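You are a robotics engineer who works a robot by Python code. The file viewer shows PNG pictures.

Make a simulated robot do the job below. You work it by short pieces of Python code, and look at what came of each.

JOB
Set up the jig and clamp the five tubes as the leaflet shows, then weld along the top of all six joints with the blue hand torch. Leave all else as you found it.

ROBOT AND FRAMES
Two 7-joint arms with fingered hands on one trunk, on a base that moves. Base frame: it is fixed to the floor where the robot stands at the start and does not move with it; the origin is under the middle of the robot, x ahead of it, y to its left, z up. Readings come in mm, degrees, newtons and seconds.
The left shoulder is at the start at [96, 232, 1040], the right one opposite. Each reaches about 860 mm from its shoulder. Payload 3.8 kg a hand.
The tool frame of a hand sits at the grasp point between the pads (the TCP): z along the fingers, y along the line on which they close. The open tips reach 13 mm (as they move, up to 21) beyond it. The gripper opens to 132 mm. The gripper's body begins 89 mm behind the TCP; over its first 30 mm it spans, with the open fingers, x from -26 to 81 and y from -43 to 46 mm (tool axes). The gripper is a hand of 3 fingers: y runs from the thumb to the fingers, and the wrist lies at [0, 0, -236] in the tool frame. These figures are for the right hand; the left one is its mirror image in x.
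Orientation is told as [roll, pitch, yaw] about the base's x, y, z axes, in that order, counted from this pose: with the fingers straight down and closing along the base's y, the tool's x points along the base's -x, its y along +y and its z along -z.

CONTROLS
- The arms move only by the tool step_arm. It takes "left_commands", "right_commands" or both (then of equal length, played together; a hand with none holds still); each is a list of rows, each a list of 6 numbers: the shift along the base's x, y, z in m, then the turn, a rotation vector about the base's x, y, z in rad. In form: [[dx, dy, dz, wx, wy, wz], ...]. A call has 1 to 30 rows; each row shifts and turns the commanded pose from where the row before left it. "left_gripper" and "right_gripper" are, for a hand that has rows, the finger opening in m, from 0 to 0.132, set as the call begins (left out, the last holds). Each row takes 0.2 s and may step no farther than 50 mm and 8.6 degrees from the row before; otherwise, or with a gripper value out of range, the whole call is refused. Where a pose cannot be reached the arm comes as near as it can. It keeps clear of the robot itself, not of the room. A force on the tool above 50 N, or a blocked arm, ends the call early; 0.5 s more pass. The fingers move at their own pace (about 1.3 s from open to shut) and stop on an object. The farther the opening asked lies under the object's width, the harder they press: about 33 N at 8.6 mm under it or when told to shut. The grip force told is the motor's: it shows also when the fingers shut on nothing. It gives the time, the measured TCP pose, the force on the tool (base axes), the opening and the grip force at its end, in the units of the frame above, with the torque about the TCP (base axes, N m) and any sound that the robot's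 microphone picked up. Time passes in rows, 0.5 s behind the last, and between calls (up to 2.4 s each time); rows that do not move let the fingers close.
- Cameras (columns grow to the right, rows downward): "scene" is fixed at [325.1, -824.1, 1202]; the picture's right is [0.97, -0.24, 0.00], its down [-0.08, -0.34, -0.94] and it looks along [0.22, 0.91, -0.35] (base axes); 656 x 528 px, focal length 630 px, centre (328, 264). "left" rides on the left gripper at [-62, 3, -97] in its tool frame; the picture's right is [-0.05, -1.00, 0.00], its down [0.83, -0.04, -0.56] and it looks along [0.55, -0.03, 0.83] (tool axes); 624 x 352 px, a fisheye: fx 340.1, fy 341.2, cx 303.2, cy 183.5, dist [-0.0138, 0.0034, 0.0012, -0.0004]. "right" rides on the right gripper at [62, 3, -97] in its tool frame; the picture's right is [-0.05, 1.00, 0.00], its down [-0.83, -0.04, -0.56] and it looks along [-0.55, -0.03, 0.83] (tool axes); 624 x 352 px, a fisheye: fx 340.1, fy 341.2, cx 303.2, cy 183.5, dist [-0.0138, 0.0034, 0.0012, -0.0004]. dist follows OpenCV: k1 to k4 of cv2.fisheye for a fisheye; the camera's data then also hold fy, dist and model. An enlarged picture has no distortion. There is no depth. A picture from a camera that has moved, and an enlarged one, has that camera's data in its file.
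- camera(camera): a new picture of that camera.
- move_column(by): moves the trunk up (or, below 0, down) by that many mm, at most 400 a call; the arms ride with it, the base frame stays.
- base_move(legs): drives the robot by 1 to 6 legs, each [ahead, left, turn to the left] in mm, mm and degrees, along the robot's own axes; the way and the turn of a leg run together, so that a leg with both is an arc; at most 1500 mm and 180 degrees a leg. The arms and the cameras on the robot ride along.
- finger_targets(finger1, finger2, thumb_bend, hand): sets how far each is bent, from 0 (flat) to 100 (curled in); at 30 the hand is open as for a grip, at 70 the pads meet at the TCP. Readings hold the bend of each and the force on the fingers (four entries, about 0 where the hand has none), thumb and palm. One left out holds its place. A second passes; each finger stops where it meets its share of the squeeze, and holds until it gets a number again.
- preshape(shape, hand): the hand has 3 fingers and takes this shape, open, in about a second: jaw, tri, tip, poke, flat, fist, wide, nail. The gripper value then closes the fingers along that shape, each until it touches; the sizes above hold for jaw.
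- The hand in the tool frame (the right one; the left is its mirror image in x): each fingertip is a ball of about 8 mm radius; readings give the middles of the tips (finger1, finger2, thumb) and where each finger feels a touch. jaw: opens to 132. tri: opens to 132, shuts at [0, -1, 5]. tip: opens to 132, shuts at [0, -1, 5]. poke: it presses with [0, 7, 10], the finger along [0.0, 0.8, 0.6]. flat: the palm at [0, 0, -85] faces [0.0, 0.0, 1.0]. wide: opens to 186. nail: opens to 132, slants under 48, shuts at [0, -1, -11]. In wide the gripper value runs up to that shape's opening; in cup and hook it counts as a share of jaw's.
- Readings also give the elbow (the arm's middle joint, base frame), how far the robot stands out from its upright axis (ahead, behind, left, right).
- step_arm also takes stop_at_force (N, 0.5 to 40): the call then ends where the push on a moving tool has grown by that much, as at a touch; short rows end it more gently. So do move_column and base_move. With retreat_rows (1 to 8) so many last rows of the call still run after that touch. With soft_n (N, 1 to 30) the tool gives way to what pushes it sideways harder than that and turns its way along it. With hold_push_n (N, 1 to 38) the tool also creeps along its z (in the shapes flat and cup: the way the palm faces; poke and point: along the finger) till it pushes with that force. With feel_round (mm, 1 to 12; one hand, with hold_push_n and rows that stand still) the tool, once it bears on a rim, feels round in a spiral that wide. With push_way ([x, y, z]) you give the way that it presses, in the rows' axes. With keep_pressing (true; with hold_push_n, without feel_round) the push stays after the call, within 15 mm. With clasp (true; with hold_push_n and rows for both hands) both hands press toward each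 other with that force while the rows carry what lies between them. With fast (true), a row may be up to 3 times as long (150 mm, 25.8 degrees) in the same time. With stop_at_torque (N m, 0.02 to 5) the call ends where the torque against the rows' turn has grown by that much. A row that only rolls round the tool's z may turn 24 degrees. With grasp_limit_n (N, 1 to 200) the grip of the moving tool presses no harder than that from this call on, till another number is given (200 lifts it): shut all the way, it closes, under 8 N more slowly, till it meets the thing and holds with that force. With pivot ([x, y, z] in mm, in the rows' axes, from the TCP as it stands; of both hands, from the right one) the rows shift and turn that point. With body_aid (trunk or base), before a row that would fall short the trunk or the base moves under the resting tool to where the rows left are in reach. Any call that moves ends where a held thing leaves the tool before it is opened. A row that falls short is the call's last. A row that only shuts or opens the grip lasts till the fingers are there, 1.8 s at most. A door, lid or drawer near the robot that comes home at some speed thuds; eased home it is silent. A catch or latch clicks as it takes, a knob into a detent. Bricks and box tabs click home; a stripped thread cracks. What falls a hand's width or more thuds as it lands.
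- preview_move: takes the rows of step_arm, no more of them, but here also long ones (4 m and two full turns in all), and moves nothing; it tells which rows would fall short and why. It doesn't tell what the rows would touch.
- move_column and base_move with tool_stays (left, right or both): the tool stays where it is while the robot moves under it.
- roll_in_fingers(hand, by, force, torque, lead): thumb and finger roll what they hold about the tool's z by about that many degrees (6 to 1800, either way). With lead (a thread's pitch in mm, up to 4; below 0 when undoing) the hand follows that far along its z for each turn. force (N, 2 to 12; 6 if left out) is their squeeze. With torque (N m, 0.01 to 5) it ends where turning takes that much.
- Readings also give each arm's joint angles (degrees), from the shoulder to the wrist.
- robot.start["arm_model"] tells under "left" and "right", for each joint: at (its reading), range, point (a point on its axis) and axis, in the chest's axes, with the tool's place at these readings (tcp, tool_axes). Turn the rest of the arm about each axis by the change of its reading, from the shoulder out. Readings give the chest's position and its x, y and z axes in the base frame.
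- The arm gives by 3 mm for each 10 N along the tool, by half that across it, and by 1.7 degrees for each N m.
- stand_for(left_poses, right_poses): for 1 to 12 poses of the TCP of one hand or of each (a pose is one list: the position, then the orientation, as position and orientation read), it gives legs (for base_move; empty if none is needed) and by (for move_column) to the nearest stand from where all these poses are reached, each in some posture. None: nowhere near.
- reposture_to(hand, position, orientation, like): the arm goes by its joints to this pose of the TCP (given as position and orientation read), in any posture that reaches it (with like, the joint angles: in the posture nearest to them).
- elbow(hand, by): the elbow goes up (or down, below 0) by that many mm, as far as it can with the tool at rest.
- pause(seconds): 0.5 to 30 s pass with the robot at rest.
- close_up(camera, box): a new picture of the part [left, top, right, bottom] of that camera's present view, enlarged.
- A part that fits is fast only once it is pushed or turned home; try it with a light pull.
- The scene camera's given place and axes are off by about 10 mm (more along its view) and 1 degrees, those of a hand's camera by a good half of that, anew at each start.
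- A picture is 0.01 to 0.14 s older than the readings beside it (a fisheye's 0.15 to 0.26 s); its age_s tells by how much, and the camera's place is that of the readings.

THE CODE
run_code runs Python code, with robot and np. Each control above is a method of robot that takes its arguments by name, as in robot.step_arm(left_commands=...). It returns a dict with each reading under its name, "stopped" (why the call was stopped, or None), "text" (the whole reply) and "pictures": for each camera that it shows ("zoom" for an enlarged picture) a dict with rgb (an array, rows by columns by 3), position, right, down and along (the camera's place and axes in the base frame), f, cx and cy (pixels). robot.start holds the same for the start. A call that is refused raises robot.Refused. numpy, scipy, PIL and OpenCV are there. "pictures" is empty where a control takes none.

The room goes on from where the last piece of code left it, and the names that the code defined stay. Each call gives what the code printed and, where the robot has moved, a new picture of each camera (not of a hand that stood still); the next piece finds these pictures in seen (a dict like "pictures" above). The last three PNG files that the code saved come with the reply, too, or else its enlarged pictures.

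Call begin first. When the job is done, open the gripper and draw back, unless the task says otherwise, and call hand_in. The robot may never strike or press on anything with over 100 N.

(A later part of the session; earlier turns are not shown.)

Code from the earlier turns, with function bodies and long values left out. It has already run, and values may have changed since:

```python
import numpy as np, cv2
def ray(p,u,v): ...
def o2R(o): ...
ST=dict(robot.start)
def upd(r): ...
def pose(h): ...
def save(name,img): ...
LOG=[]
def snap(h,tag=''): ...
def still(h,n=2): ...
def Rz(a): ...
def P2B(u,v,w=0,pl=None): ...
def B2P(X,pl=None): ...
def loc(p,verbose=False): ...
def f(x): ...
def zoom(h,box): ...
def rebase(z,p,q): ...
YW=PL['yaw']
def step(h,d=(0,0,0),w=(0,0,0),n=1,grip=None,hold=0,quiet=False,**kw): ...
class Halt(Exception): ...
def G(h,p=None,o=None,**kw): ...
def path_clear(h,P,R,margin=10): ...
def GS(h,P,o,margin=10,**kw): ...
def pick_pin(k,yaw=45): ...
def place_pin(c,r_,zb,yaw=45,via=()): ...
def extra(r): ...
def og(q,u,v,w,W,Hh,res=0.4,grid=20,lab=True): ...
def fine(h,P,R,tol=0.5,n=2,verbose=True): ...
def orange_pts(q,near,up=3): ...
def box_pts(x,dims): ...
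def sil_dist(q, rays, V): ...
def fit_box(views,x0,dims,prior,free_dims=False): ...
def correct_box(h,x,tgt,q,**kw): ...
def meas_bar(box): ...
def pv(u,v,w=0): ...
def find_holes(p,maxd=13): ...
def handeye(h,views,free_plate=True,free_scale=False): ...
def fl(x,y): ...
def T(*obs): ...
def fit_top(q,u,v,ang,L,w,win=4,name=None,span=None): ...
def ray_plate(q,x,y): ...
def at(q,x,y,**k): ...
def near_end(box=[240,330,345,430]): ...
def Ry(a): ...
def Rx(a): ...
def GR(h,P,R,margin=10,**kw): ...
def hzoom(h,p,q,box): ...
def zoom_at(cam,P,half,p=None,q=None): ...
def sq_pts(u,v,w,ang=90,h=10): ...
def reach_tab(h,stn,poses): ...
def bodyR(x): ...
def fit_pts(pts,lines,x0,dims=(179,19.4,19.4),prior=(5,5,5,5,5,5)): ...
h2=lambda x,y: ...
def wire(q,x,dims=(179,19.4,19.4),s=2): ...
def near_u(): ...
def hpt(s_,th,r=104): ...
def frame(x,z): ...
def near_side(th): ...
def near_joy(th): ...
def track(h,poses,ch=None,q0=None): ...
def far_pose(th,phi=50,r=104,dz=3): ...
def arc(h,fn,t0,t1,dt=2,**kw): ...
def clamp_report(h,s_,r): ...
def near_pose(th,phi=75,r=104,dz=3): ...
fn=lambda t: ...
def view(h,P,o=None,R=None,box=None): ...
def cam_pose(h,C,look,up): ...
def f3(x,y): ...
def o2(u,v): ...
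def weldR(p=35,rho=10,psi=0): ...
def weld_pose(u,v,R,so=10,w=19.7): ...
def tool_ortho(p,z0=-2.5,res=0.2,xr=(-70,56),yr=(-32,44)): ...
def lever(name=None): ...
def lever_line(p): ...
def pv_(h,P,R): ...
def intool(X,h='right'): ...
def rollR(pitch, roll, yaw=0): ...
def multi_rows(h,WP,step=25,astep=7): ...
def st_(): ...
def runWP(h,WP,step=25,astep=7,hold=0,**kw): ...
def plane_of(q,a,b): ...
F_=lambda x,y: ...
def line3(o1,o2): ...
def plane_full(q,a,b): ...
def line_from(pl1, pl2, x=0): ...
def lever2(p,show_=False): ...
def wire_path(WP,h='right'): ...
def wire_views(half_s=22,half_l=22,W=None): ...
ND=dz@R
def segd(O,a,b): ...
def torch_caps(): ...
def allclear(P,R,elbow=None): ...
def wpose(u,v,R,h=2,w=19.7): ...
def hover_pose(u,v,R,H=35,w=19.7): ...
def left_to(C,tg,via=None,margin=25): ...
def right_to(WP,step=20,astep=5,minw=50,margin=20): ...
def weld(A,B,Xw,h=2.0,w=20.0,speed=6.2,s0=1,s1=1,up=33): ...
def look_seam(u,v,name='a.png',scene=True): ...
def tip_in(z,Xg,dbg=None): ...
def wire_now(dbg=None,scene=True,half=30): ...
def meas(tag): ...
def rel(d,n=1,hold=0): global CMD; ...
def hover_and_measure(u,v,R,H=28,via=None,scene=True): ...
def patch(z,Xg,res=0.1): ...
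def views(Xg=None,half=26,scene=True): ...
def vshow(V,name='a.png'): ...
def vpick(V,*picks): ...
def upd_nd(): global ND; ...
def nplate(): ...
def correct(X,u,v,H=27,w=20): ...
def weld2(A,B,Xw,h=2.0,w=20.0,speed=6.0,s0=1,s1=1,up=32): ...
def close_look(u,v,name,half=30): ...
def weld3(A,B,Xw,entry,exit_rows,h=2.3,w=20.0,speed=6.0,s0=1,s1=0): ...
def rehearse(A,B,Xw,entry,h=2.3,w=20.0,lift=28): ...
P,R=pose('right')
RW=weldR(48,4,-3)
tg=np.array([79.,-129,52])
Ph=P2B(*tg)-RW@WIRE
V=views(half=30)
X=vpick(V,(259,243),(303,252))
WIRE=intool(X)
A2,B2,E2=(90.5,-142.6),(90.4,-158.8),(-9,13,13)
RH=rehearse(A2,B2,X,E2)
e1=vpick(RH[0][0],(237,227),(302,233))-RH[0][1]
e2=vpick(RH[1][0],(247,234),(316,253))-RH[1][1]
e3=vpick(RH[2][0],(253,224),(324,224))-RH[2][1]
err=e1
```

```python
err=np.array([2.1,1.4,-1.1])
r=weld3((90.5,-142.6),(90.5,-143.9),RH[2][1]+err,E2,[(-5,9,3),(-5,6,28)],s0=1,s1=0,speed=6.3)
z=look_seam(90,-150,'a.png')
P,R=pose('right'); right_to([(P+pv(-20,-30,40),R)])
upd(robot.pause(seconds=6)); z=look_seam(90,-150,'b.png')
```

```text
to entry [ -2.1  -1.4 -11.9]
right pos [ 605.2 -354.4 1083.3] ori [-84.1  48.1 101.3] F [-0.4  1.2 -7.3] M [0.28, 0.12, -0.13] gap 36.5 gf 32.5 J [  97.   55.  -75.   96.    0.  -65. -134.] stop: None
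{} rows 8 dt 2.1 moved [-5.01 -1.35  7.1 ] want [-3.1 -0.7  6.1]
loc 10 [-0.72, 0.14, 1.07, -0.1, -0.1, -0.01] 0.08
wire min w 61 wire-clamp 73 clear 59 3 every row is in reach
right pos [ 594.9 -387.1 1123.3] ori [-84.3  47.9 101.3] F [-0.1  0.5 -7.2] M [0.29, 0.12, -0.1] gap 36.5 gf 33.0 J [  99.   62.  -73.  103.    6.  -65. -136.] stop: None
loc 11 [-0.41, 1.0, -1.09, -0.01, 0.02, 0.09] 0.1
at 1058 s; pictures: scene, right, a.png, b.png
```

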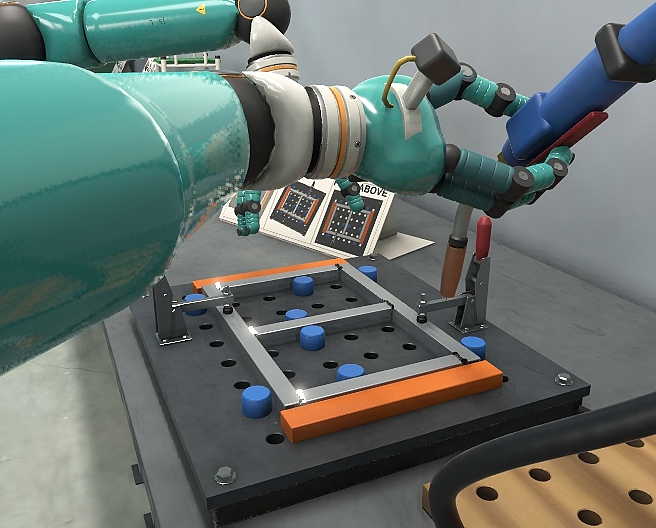

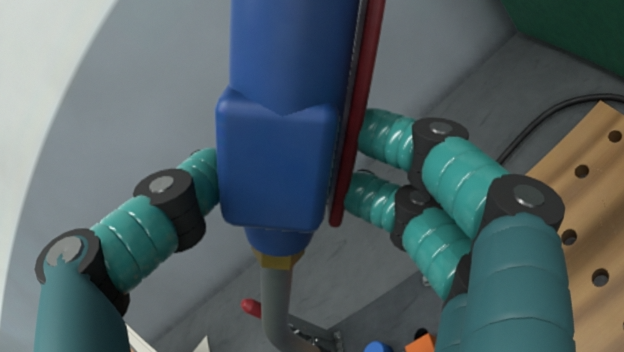

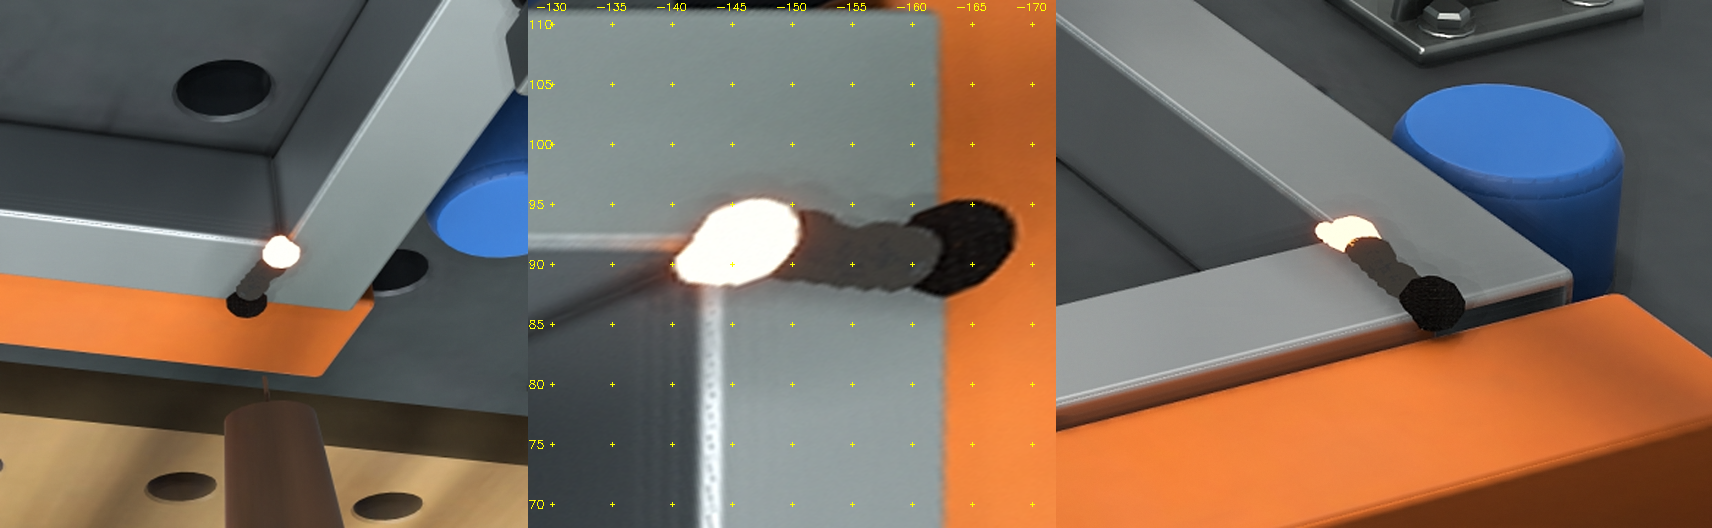

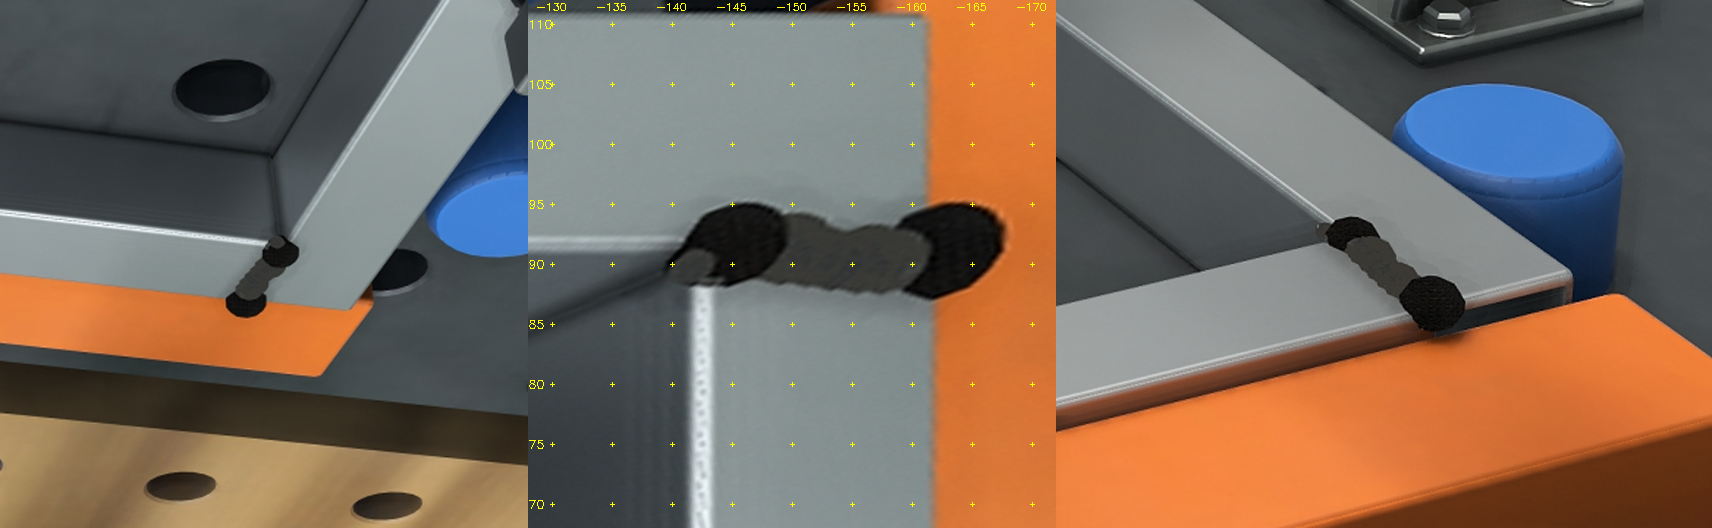

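```python
right_to([(P2B(20,-330,280),weldR(40,6,0)),(P2B(-55,-400,235),weldR(26,6,0))],step=15,astep=3,minw=60)
print('M tool',np.round(np.array(ST['right_moment'])@pose('right')[1]*100), B2P(ST['right_elbow']))
Pl,Rl=pose('left')
left_to((-310,-40,210),(-107,-520,40),via=[(P2B(-60,20,250),Rl),(P2B(-240,-60,250),Rl)])
still('left',2); p=snap('left'); z=zoom('left',[150,70,450,330]); save('a.png',np.ascontiguousarray(z['rgb'][::-1,::-1]))
```

```text
wire min w 98 wire-clamp 119 clear 103 14 every row is in reach
right pos [ 505.6 -546.  1090.4] ori [-83.2  26.  103.6] F [-1.   0.4 -8.4] M [0.34, 0.19, -0.14] gap 36.5 gf 32.7 J [  78.   96.  -64.  127.    0.  -50. -105.] stop: None
M tool [-16.   3.  38.] [-498.36 -606.43  324.  ]
left TCP [-268. -140.  176.] [ -2.  38. 120.] clear 63 every row is in reach
left pos [ 253.5 -329.2 1030.1] ori [ -2.3  37.7 119.8] F [0.1 0.3 0.1] M [0.02, -0.04, 0.0] gap 131.4 gf 0.0 J [120.  56. -79. 126. -96.  51. 126.] stop: None
at 1065 s; pictures: scene, right, left, a.png
```

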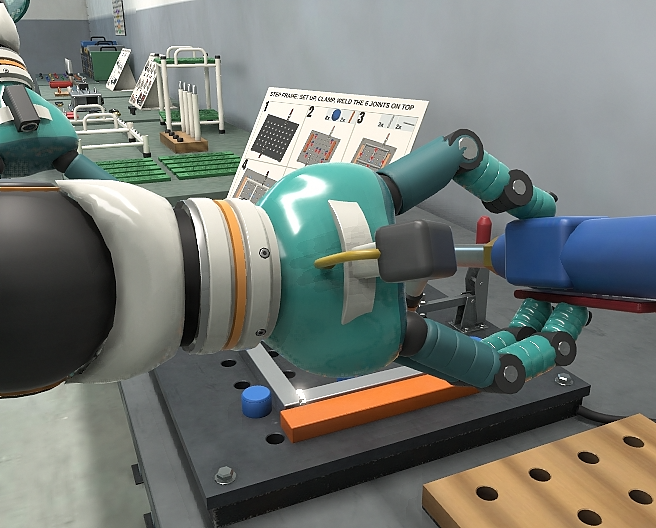

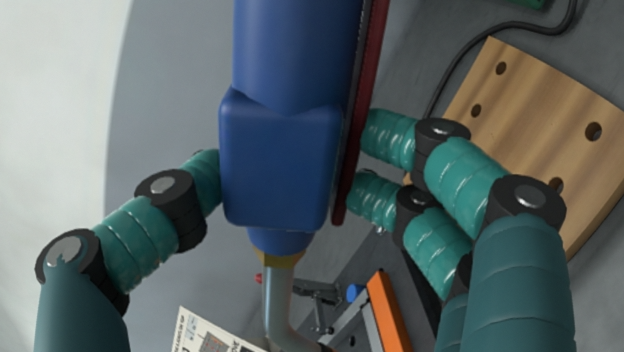

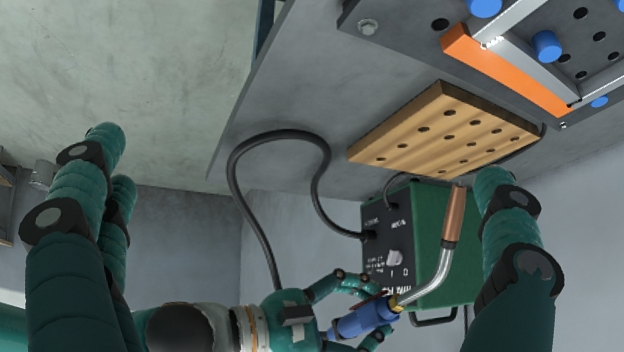

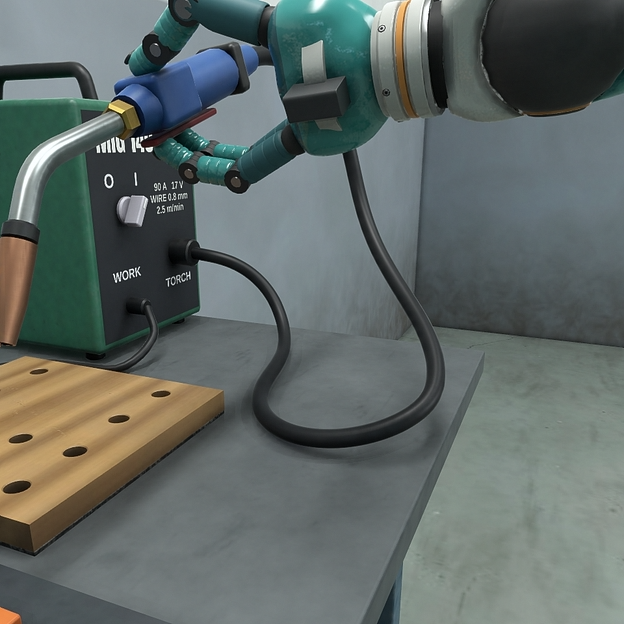

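```python
q=loc(p,True); zz=rebase(z,p,q)
for nm,(x,y) in dict(corner=(484,353),endfar=(200,317),bight=(330,447),loopL=(255,410),loopR=(440,400),rack=(224,415),welder=(97,358),welder2=(197,318)).items(): print(nm,at(zz,*F_(x,y),w=-35.5))
print('socket',at(zz,*F_(190,252),u=205))
P,R=pose('right')
WPc=[(P2B(-80,-520,270),weldR(20,10,-4)),(P2B(-110,-680,290),weldR(15,14,-10)),(P2B(-120,-830,260),weldR(10,18,-14)),(P2B(-120,-830,150),weldR(0,22,-14))]
track('right',WPc); print(np.round(wire_path(WPc))[4::5])
rows=multi_rows('right',WPc,30,5); print(len(rows),robot.preview_move(right_commands=rows[:30])['text'].split('\n')[0])
old=[x for x in LOG if x['h']=='right']; print(len(old))
```

```text
loc 2 [0.37, 0.74, -1.04, 0.01, 0.1, 0.06] 0.05
corner [-233.12 -786.25  -35.5 ]
endfar [ 178.67 -789.51  -35.5 ]
bight [-146.36 -479.88  -35.5 ]
loopL [ -52.32 -522.65  -35.5 ]
loopR [-212.34 -618.05  -35.5 ]
rack [ -30.56 -500.73  -35.5 ]
welder [ 192.94 -582.71  -35.5 ]
welder2 [ 179.77 -783.02  -35.5 ]
socket [ 205.   -812.6    56.25]
    [44, 116, -32, 119, 7, -31, -91] 0.0 25 elbow [-579.68 -607.94  394.92]
    [60, 125, -58, 102, -1, -7, -75] 0.0 22 elbow [-621.59 -596.67  423.87]
    [61, 115, -66, 69, 3, 15, -78] 0.0 32 elbow [-585.54 -614.63  380.69]
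    [25, 107, -37, 67, 27, 12, -93] 0.0 40 elbow [-570.03 -624.64  337.75]
[[ -77. -351.  162.]
 [ -92. -503.  197.]
 [ -89. -647.  184.]
 [ -79. -638.  106.]]
21 every row is in reach
115
at 1065 s; pictures: scene
```

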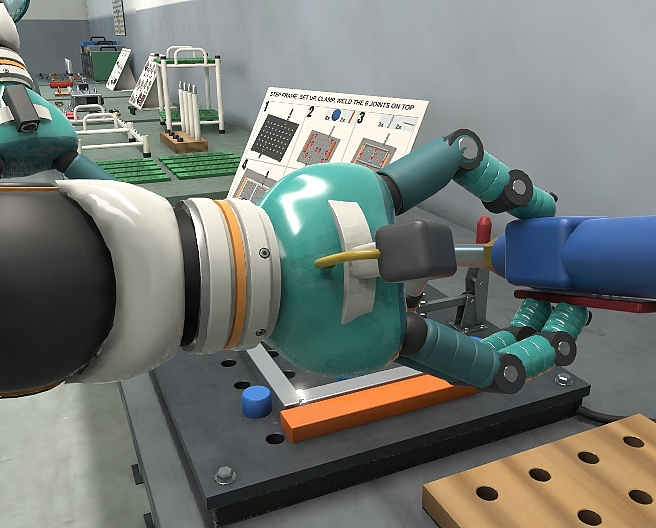

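```python
def lview(name='a.png',box=[130,60,450,340]):
    p=snap('left'); z=zoom('left',box); save(name,np.ascontiguousarray(z['rgb'][::-1,::-1])); return p,z
def mt(): 
    M=np.array(ST['right_moment'])@pose('right')[1]; print('  M tool',np.round(M,2),'elbow',np.round(B2P(ST['right_elbow']))); return M
for P_,R_ in [(P2B(-60,-500,215),weldR(14,8,-3)),(P2B(-70,-610,205),weldR(10,10,-6)),(P2B(-80,-720,200),weldR(6,12,-9)),(P2B(-85,-830,200),weldR(4,12,-12))]:
    right_to([(P_,R_)],step=14,astep=3,minw=60); M=mt()
    if np.linalg.norm(M)>0.8 or abs(M[1])>0.25: break
lview()
```

```text
wire min w 111 wire-clamp 253 clear 241 8 every row is in reach
right pos [ 521.9 -645.7 1070. ] ori [-81.7  13.7  99. ] F [-0.5 -0.6 -7.3] M [0.38, 0.18, -0.04] gap 37.1 gf 32.7 J [ 68. 105. -62. 119.  -8. -37. -81.] stop: None
  M tool [-0.12 -0.05  0.4 ] elbow [-542. -619.  342.]
wire min w 126 wire-clamp 320 clear 303 8 every row is in reach
right pos [ 530.7 -759.1 1061. ] ori [-80.3   9.8  95.7] F [ 0.   0.3 -8.1] M [0.39, 0.14, -0.06] gap 37.2 gf 32.7 J [ 62. 111. -64. 107. -25. -24. -56.] stop: None
  M tool [-0.11 -0.03  0.4 ] elbow [-570. -618.  365.]
wire min w 130 wire-clamp 417 clear 401 8 every row is in reach
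right pos [ 539.1 -865.1 1052.4] ori [-77.8   5.8  92.1] F [-0.5  0.8 -6.3] M [0.34, 0.17, -0.1] gap 37.3 gf 33.1 J [ 60. 112. -67.  90. -62. -14. -12.] stop: None
  M tool [-0.17  0.01  0.36] elbow [-577. -618.  368.]
wire min w 135 wire-clamp 514 clear 497 8 every row is in reach
right pos [ 553.9 -972.5 1053.7] ori [-77.9   4.2  88.7] F [-1.3  0.8 -5.4] M [0.34, 0.15, -0.05] gap 37.3 gf 33.1 J [  61.  105.  -71.   64. -128.  -17.   57.] stop: None
  M tool [-0.16 -0.03  0.34] elbow [-550. -621.  333.]
at 1074 s; pictures: scene, right, a.png
```

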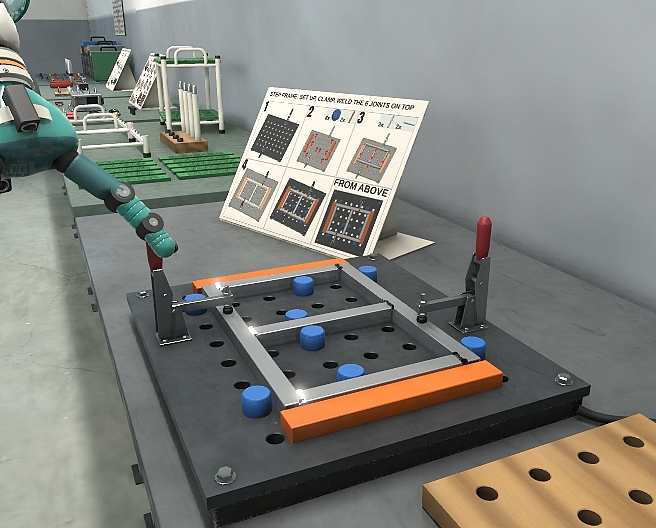

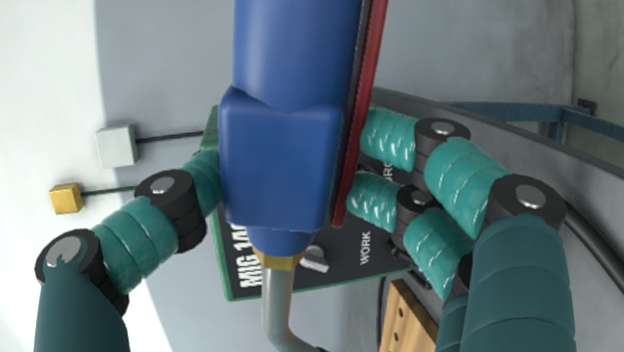

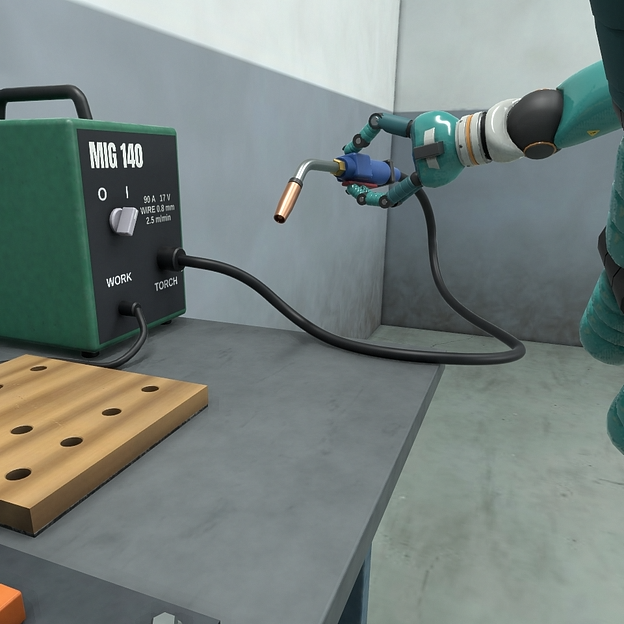

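```python
for P_,R_ in [(P2B(-60,-850,130),weldR(-2,22,-12)),(P2B(-50,-830,80),weldR(-6,32,-12))]:
    right_to([(P_,R_)],step=12,astep=3,minw=30); M=mt()
    if np.linalg.norm(M)>0.8 or abs(M[1])>0.25: break
lview()
```

```text
wire min w 92 wire-clamp 596 clear 600 7 every row is in reach
right pos [ 583.8 -993.4  986.5] ori [-67.8  -2.1  87.3] F [-0.1  0.5 -5.7] M [0.28, 0.12, -0.08] gap 37.3 gf 33.0 J [  78.   90.  -96.   39. -156.  -26.   95.] stop: None
  M tool [-0.13 -0.03  0.29] elbow [-480. -605.  297.]
wire min w 55 wire-clamp 576 clear 581 5 every row is in reach
right pos [ 587.6 -968.5  935.2] ori [-57.9  -5.2  85.3] F [ 0.1  1.  -6.5] M [0.21, 0.12, -0.02] gap 37.3 gf 33.3 J [  87.   85. -114.   37. -159.  -27.  110.] stop: None
  M tool [-0.13 -0.08  0.19] elbow [-452. -590.  295.]
at 1078 s; pictures: scene, right, a.png
```

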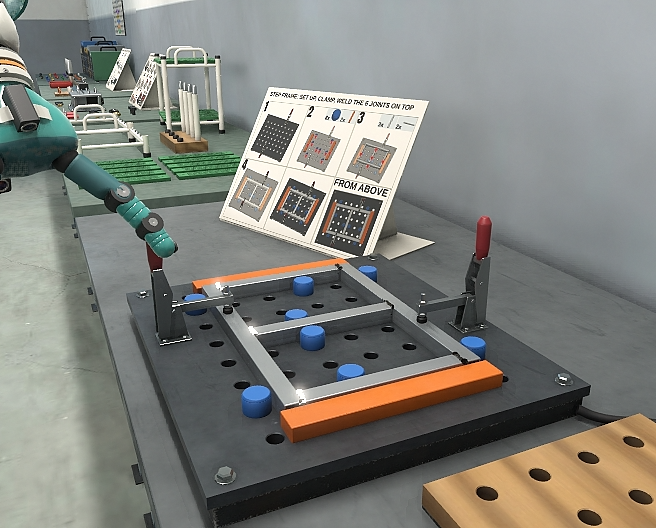

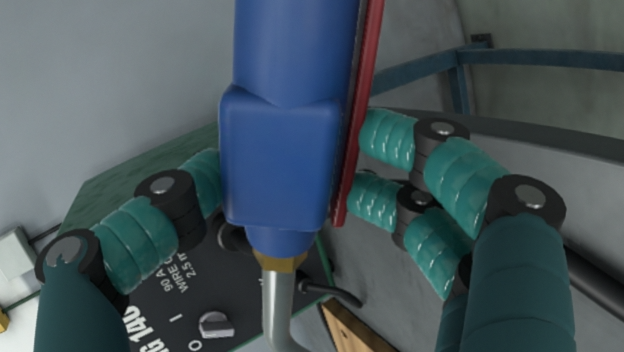

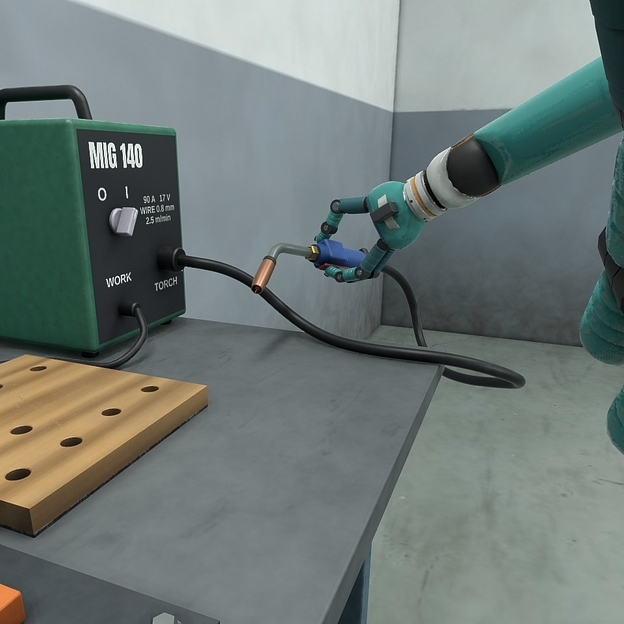

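```python
for P_,R_ in [(P2B(-70,-790,100),weldR(-4,12,-10)),(P2B(-85,-690,100),weldR(-4,10,-8)),(P2B(-95,-590,100),weldR(-4,14,-6))]:
    right_to([(P_,R_)],step=12,astep=3,minw=30); M=mt()
    if np.linalg.norm(M)>0.8 or abs(M[1])>0.25: break
lview()
```

```text
wire min w 58 wire-clamp 542 clear 547 7 every row is in reach
right pos [ 562.8 -933.8  955.9] ori [-77.6  -4.   89.1] F [-1.3  0.4 -6.5] M [0.24, 0.14, -0.02] gap 37.4 gf 33.0 J [  55.   96.  -72.   64. -100.  -22.   35.] stop: None
  M tool [-0.14 -0.02  0.24] elbow [-529. -623.  294.]
wire min w 69 wire-clamp 451 clear 455 9 every row is in reach
right pos [ 528.2 -837.3  954.1] ori [-80.3  -3.8  91.2] F [ 0.1  0.9 -5.2] M [0.19, 0.18, 0.0] gap 37.4 gf 32.9 J [ 49. 102. -68.  91. -60. -30.  -8.] stop: None
  M tool [-0.18 -0.02  0.19] elbow [-552. -623.  320.]
wire min w 68 wire-clamp 364 clear 368 9 every row is in reach
right pos [ 503.1 -740.6  955.5] ori [-76.1  -4.2  93.4] F [ 0.6 -0.7 -6.5] M [0.11, 0.18, 0.03] gap 37.4 gf 33.0 J [ 53. 104. -67. 109. -35. -33. -36.] stop: None
  M tool [-0.17 -0.05  0.11] elbow [-558. -621.  334.]
at 1084 s; pictures: scene, right, a.png
```

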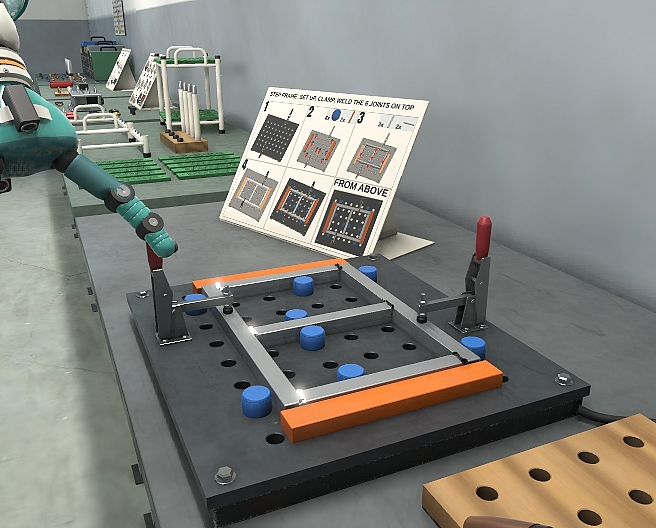

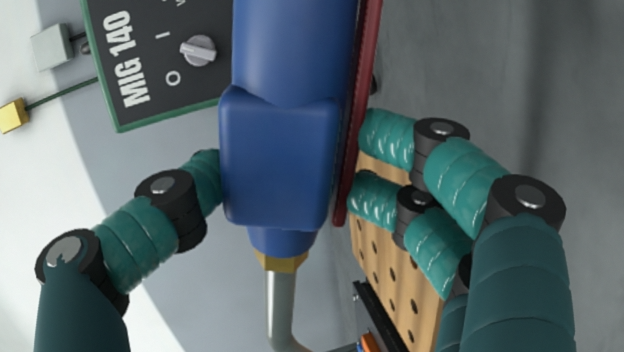

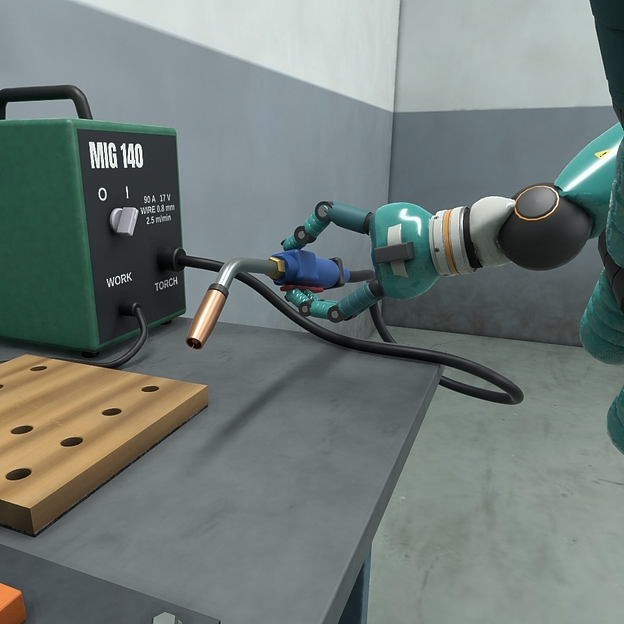

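```python
for WP_ in [[(P2B(-102,-495,100),rollR(5,72,2))],[(P2B(-105,-478,85),rollR(7,45,4)),(P2B(-106,-470,70),rollR(9,20,6))],[(P2B(-106,-468,62),rollR(10,0,7))]]:
    right_to(WP_,step=12,astep=4,minw=45); M=mt()
    if np.linalg.norm(M)>0.8 or abs(M[1])>0.3: raise Halt('moment')
st_()
V=views(half=45); vshow(V,'b.png')
lview()
```

```text
wire min w 71 wire-clamp 294 clear 296 8 every row is in reach
right pos [ 478.1 -648.   954.8] ori [-71.8  -4.7  96.4] F [ 0.3 -0.5 -6.3] M [0.05, 0.15, 0.04] gap 37.4 gf 32.9 J [ 58. 102. -66. 122. -14. -39. -58.] stop: None
  M tool [-0.15 -0.05  0.05] elbow [-542. -624.  330.]
wire min w 70 wire-clamp 295 clear 295 14 every row is in reach
right pos [ 469.9 -626.   924.5] ori [-20.2  -8.9 100.3] F [ 1.1 -1.1 -5.8] M [-0.05, 0.06, 0.09] gap 36.6 gf 32.9 J [  89.   91.  -75.   94.   99.  -58. -155.] stop: None
  M tool [-0.08  0.01 -0.09] elbow [-471. -594.  335.]
wire min w 77 wire-clamp 316 clear 307 6 every row is in reach
right pos [ 470.1 -623.6  916.5] ori [  0.2 -10.2 101.5] F [ 0.5 -1.  -6.7] M [-0.01, 0.06, 0.14] gap 36.3 gf 33.3 J [  94.   76.  -75.   69.  108.  -84. -169.] stop: None
  M tool [-0.08 -0.   -0.13] elbow [-398. -552.  312.]
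  ff [15.2, 15.5, 0.0, 0.0, 31.6, 0.0] gap 36.3 touch [[11.2, 22.2, 5.4], [-11.3, 20.3, 4.9], [0.3, -20.9, 3.6]] {'lever': 21.87, 'back': -11.4, 'gapL': 33.27, 'nut': (-36.33, -1.67)} (5.14, 18.44, -18.4)
loc 2 [0.2, 0.29, -0.36, -0.0, 0.06, 0.02] 0.02
at 1092 s; pictures: scene, right, b.png, a.png
```

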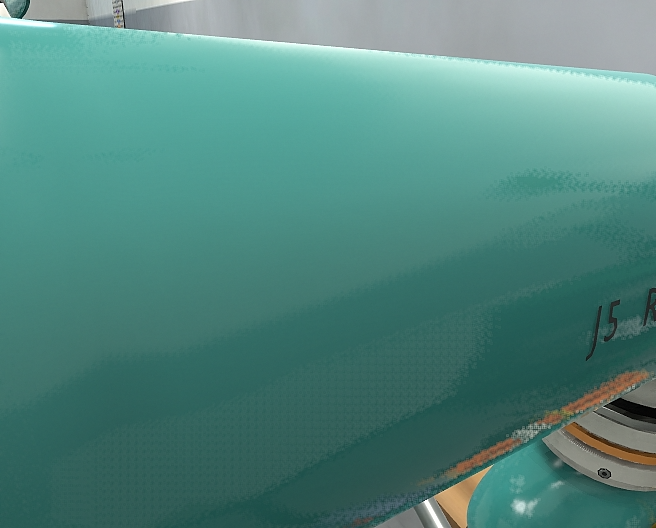

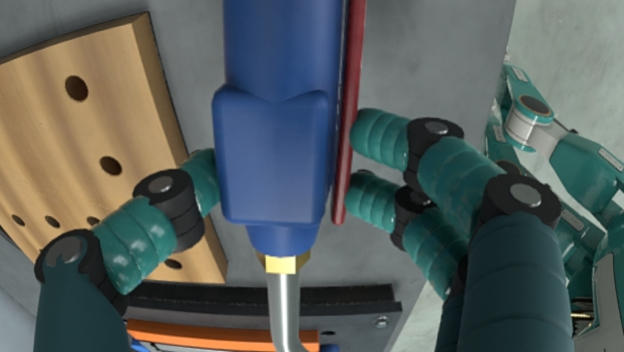

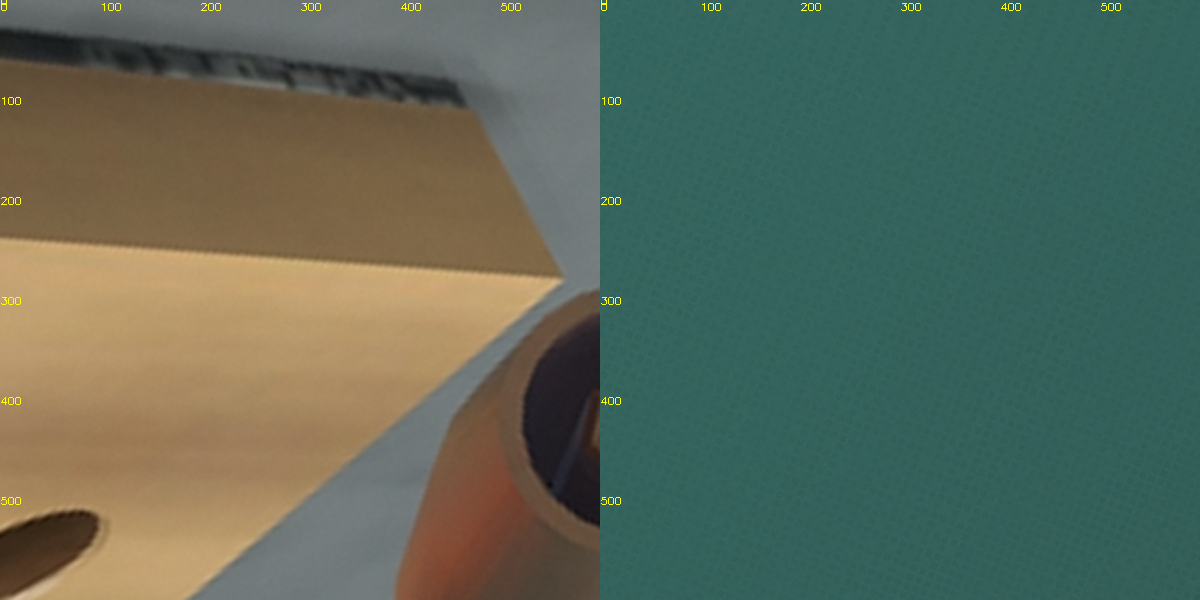

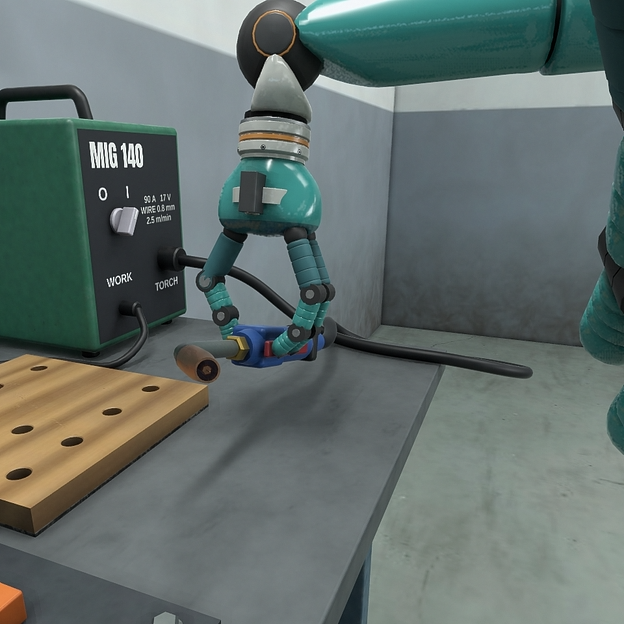

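```python
p,z=lview(); q=loc(p,True); zz=rebase(z,p,q)
def noz_from(zz,x,y,rad=196):
    o_,d_=ray(zz,*F_(x,y)); P,R=pose('right'); b=(o_-P)@d_; c=(o_-P)@(o_-P)-rad**2; t=-b-np.sqrt(b*b-c); X=o_+t*d_; return B2P(X),(X-P)@R
print(noz_from(zz,208,370))
z2=hzoom('left',p,q,[250,140,370,230]); save('b.png',np.ascontiguousarray(z2['rgb'][::-1,::-1]))
save('c.png',tool_ortho(snap('right'),z0=2)[0])
```

```text
loc 1 [0.28, 0.31, -0.37, -0.01, 0.06, 0.02] 0.03
(array([-162.09, -285.25,  101.58]), array([-189.04,   51.36,   -6.33]))
at 1092 s; pictures: a.png, b.png, c.png
```

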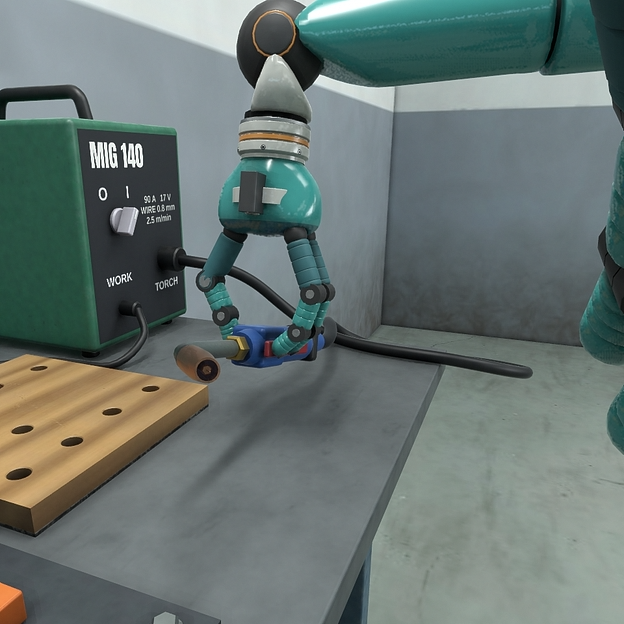

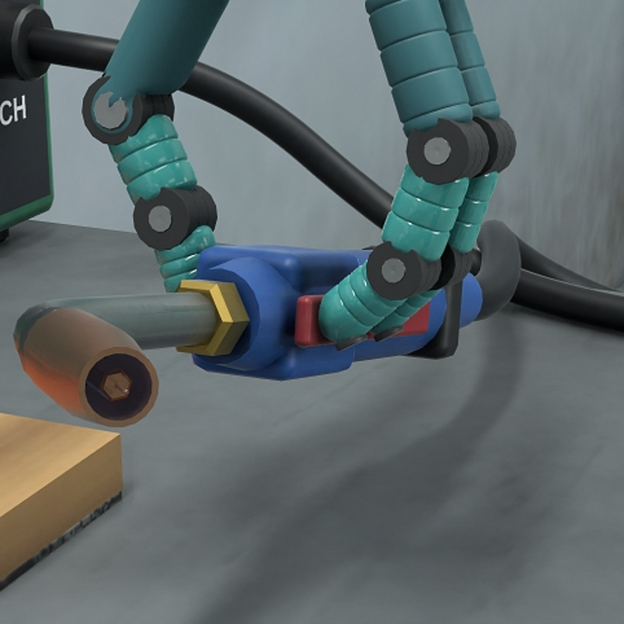

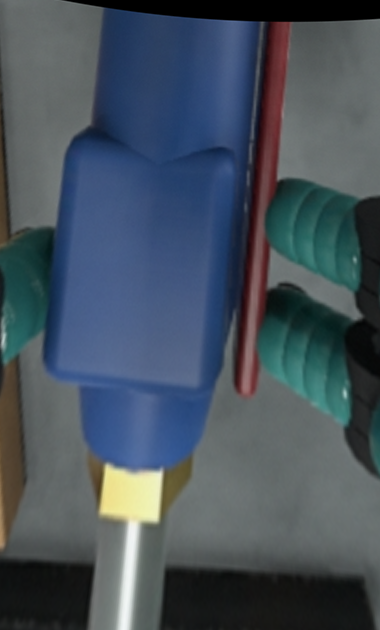

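```python
WIRE=np.array([-194.,56,-7])
right_to([(P2B(-106,-467,30),rollR(6,0,5))],step=8,astep=2,minw=45); mt()
r=step('right',(0,0,-34),n=17,stop_at_force=2.0); print(np.round(B2P(pose('right')[0]),1)); mt()
lview('a.png',[230,100,390,240])
```

```text
wire min w 57 wire-clamp 315 clear 315 4 every row is in reach
right pos [ 470.  -620.8  885.5] ori [-0.2 -6.  99.4] F [-0.7 -0.2 -4.7] M [-0.08, 0.01, 0.12] gap 36.3 gf 33.3 J [  94.   76.  -79.   73.  104.  -79. -163.] stop: None
  M tool [-0.04  0.08 -0.12] elbow [-396. -554.  308.]
right pos [ 470.7 -620.4  854.1] ori [ 0.  -5.7 99.4] F [ 0.4 -0.9 -4.6] M [-0.17, 0.02, 0.11] gap 36.3 gf 32.7 J [  91.   74.  -79.   72.  103.  -76. -163.] stop: stopped in row 17 (right hand): the force on the tool changed by as much as was asked; the commanded pose now lies on the row's line, as far along as the tool got
[-105.  -465.8   -0.7]
  M tool [-0.06  0.16 -0.1 ] elbow [-395. -548.  296.]
at 1098 s; pictures: scene, right, a.png
```

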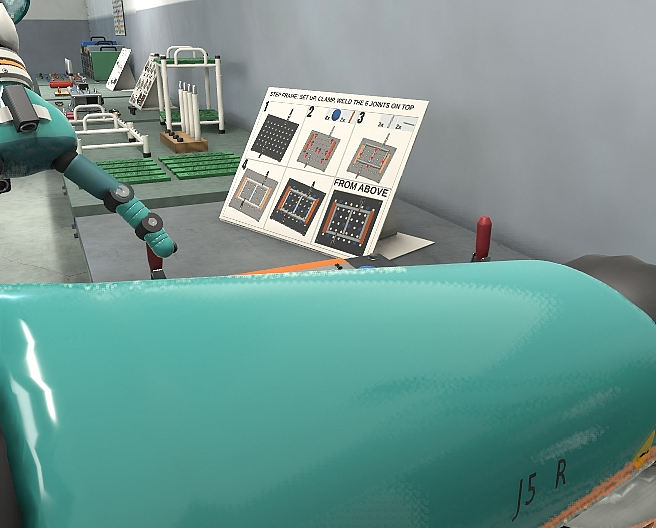

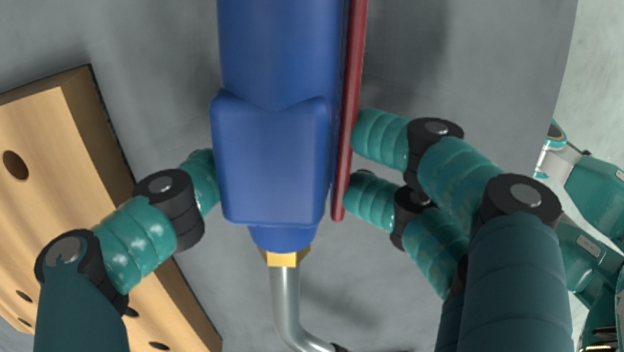

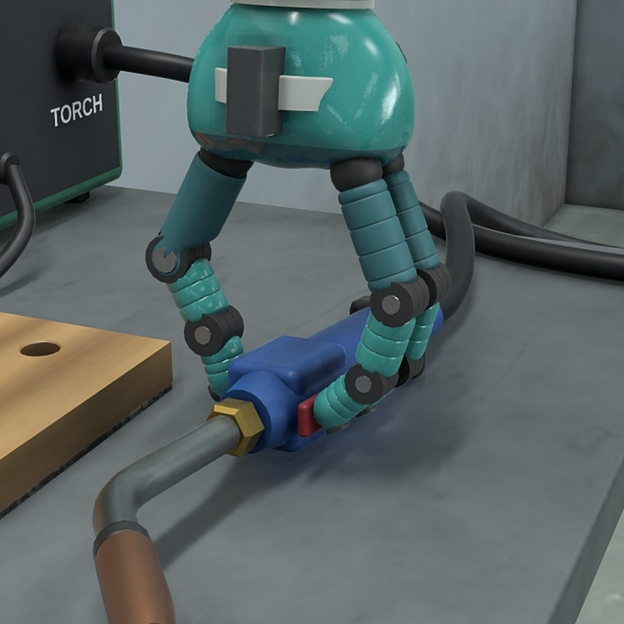

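```python
p,z=lview('a.png',[230,60,390,220]); q=loc(p,True); zz=rebase(z,p,q)
```

```text
loc 2 [0.06, -0.06, -0.32, -0.05, 0.06, -0.01] 0.02
at 1098 s; pictures: a.png
```

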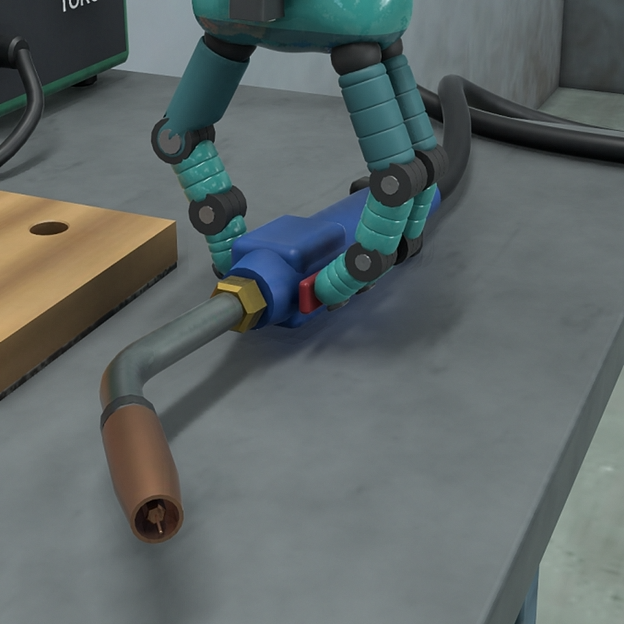

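```python
print(noz_from(zz,157,519)); print(noz_from(zz,128,412,rad=148)); print(noz_from(zz,232,309,rad=46))
print(B2P(pose('right')[0]), ST['right_mean force'] if 'right_mean force' in ST else None)
```

```text
(array([-156.93, -277.11,   10.62]), array([-188.23,   54.13,    7.41]))
(array([-121.46, -319.16,   11.22]), array([-146.85,   18.18,    2.67]))
(array([-103.5 , -419.86,   -3.43]), array([-45.41,  -0.93,   7.27]))
[-104.96 -465.76   -0.7 ] [-1.2, -0.29, -7.01]
at 1098 s; pictures: none, as the robot has not moved
```

```python
r=step('right',(0,0,-7),n=5,hold=2); mt(); print(B2P(pose('right')[0]))
p,z=lview('a.png',[230,50,390,210]); q=loc(p,True); zz=rebase(z,p,q)
```

```text
right pos [ 470.1 -620.5  848.6] ori [-0.2 -5.7 99.3] F [-0.2  1.  -2.2] M [-0.26, 0.0, 0.09] gap 36.5 gf 33.0 J [  90.   74.  -79.   72.  103.  -76. -163.] stop: None
  M tool [-0.05  0.26 -0.09] elbow [-396. -550.  290.]
[-105.57 -465.75   -6.2 ]
loc 1 [0.0, 0.0, 0.0, 0.0, 0.0, 0.0] None
at 1099 s; pictures: scene, right, a.png
```

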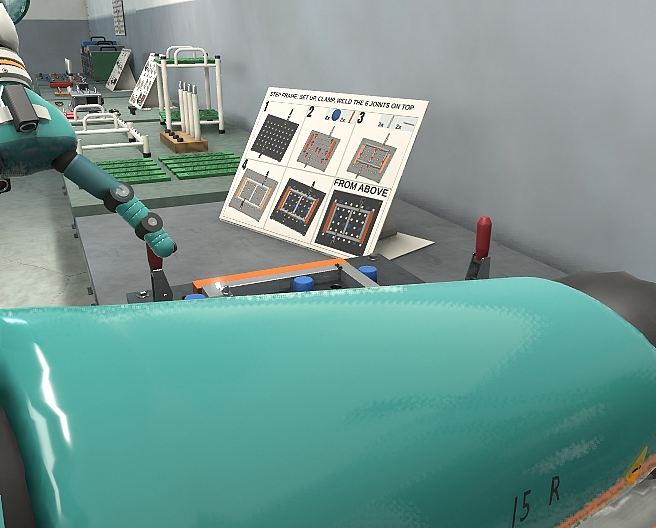

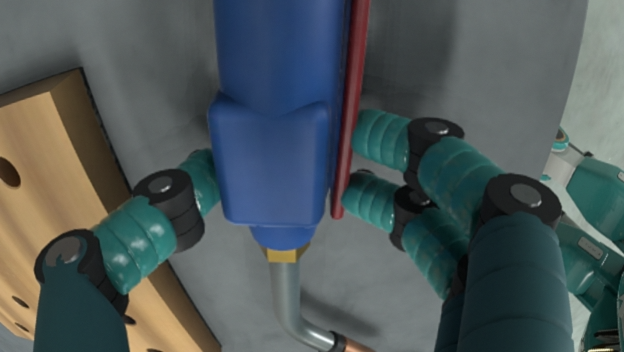

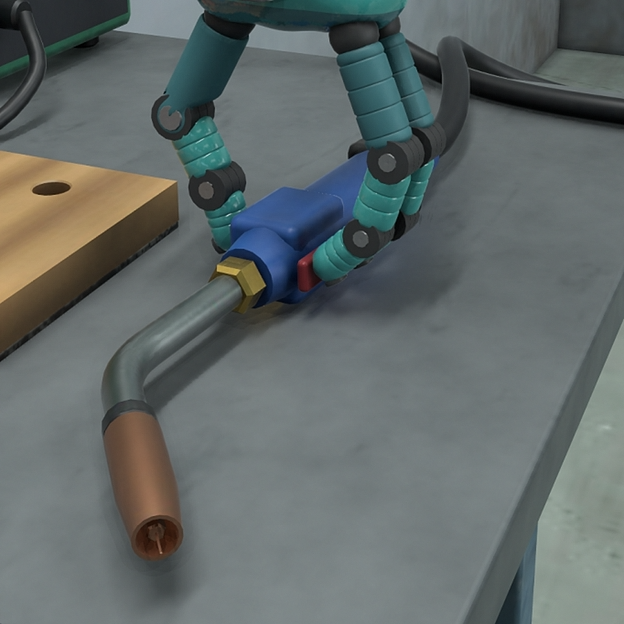

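```python
print(noz_from(zz,157,538))
r=step('right',(0,0,0),n=1,grip=66,hold=5); print(extra(r))
print(lever(),lever_line(LOG[-1]))
p,z=lview('a.png',[220,40,400,220]); q=loc(p,True); zz=rebase(z,p,q)
```

```text
(array([-155.66, -276.27,   -8.41]), array([-187.65,   52.66,   20.77]))
right pos [ 469.8 -621.   848.1] ori [-0.2 -6.  99.2] F [ 0.5  0.3 -0.6] M [0.0, 0.02, 0.02] gap 65.4 gf 0.0 J [  90.   74.  -79.   72.  103.  -75. -163.] stop: None
{}
{'lever': 26.76, 'back': -15.8, 'gapL': 42.56, 'nut': (-31.43, -2.74)} (12.03, 18.69, -12.8)
loc 3 [0.12, -0.13, -0.6, -0.09, 0.08, -0.07] 0.04
at 1101 s; pictures: scene, right, a.png
```

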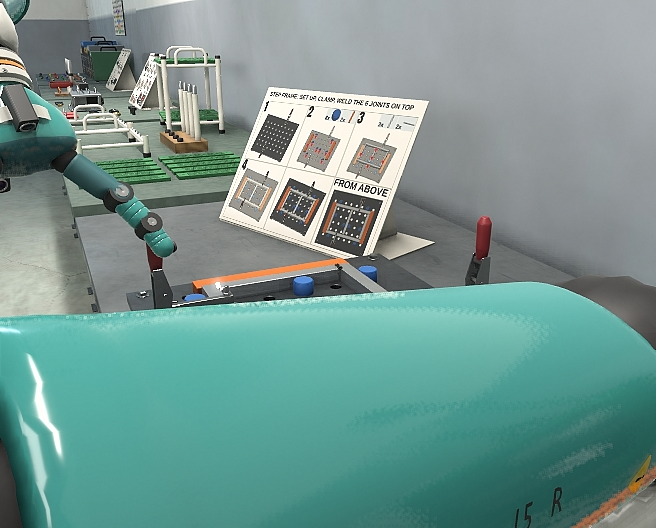

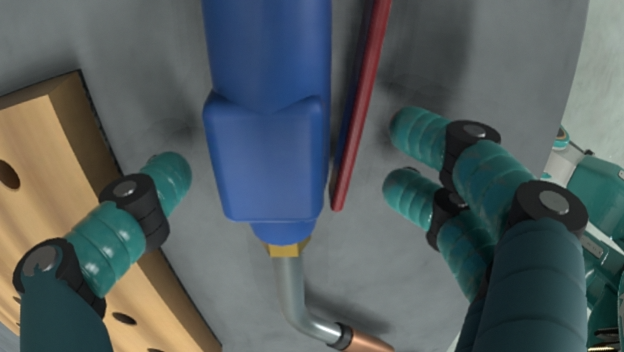

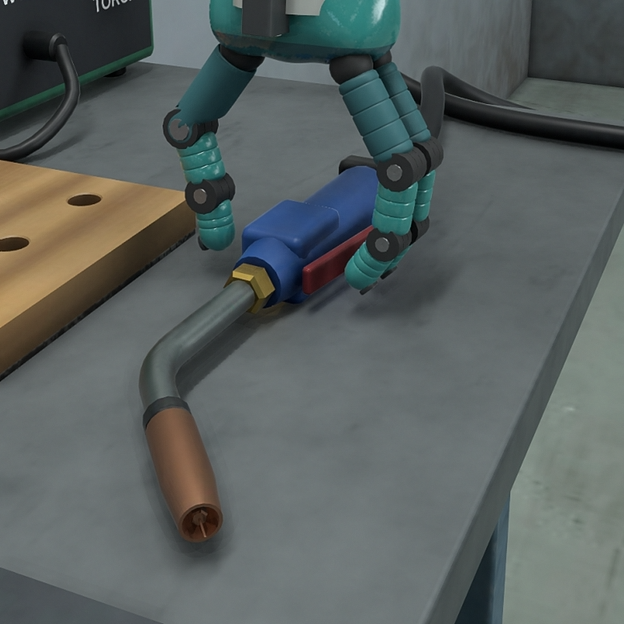

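```python
print('nozzle',at(zz,*F_(202,523),w=-17),at(zz,*F_(202,523),w=-26),'was (-153.5,-274.5,-17)'); print('nut',at(zz,*F_(243,288),w=-17))
step('right',(0,0,120),n=8,hold=1)
p=snap('right'); q=loc(p,True)
save('b.png',og(q,-110,-470,-17,460,300,0.6,50))
P,R=pose('right')
runWP('right',[(P2B(-260,-400,190),o2R([0,0,YW+70]))],step=30,astep=6,hold=2)
print(B2P(ST['right_elbow']))
lview('a.png')
```

```text
nozzle [-161.69 -281.24  -17.  ] [-155.76 -290.84  -26.  ] was (-153.5,-274.5,-17)
nut [ -99.03 -427.42  -17.  ]
right pos [ 469.4 -620.2  969.4] ori [-0.2 -6.  99.2] F [-0.2 -0.3 -0.4] M [0.03, 0.03, 0.01] gap 65.4 gf 0.1 J [  99.   77.  -74.   71.  104.  -90. -162.] stop: None
loc 0 [0.0, 0.0, 0.0, 0.0, 0.0, 0.0] None
right pos [ 304.4 -583.1 1044.5] ori [ 0.   0.1 80.3] F [-0.1 -0.1  0.5] M [0.01, -0.01, 0.0] gap 65.4 gf 0.1 J [ 106.   95.  -66.  114.  110.  -98. -114.] stop: None
[-488.75 -592.29  378.5 ]
at 1105 s; pictures: scene, right, b.png, a.png
```

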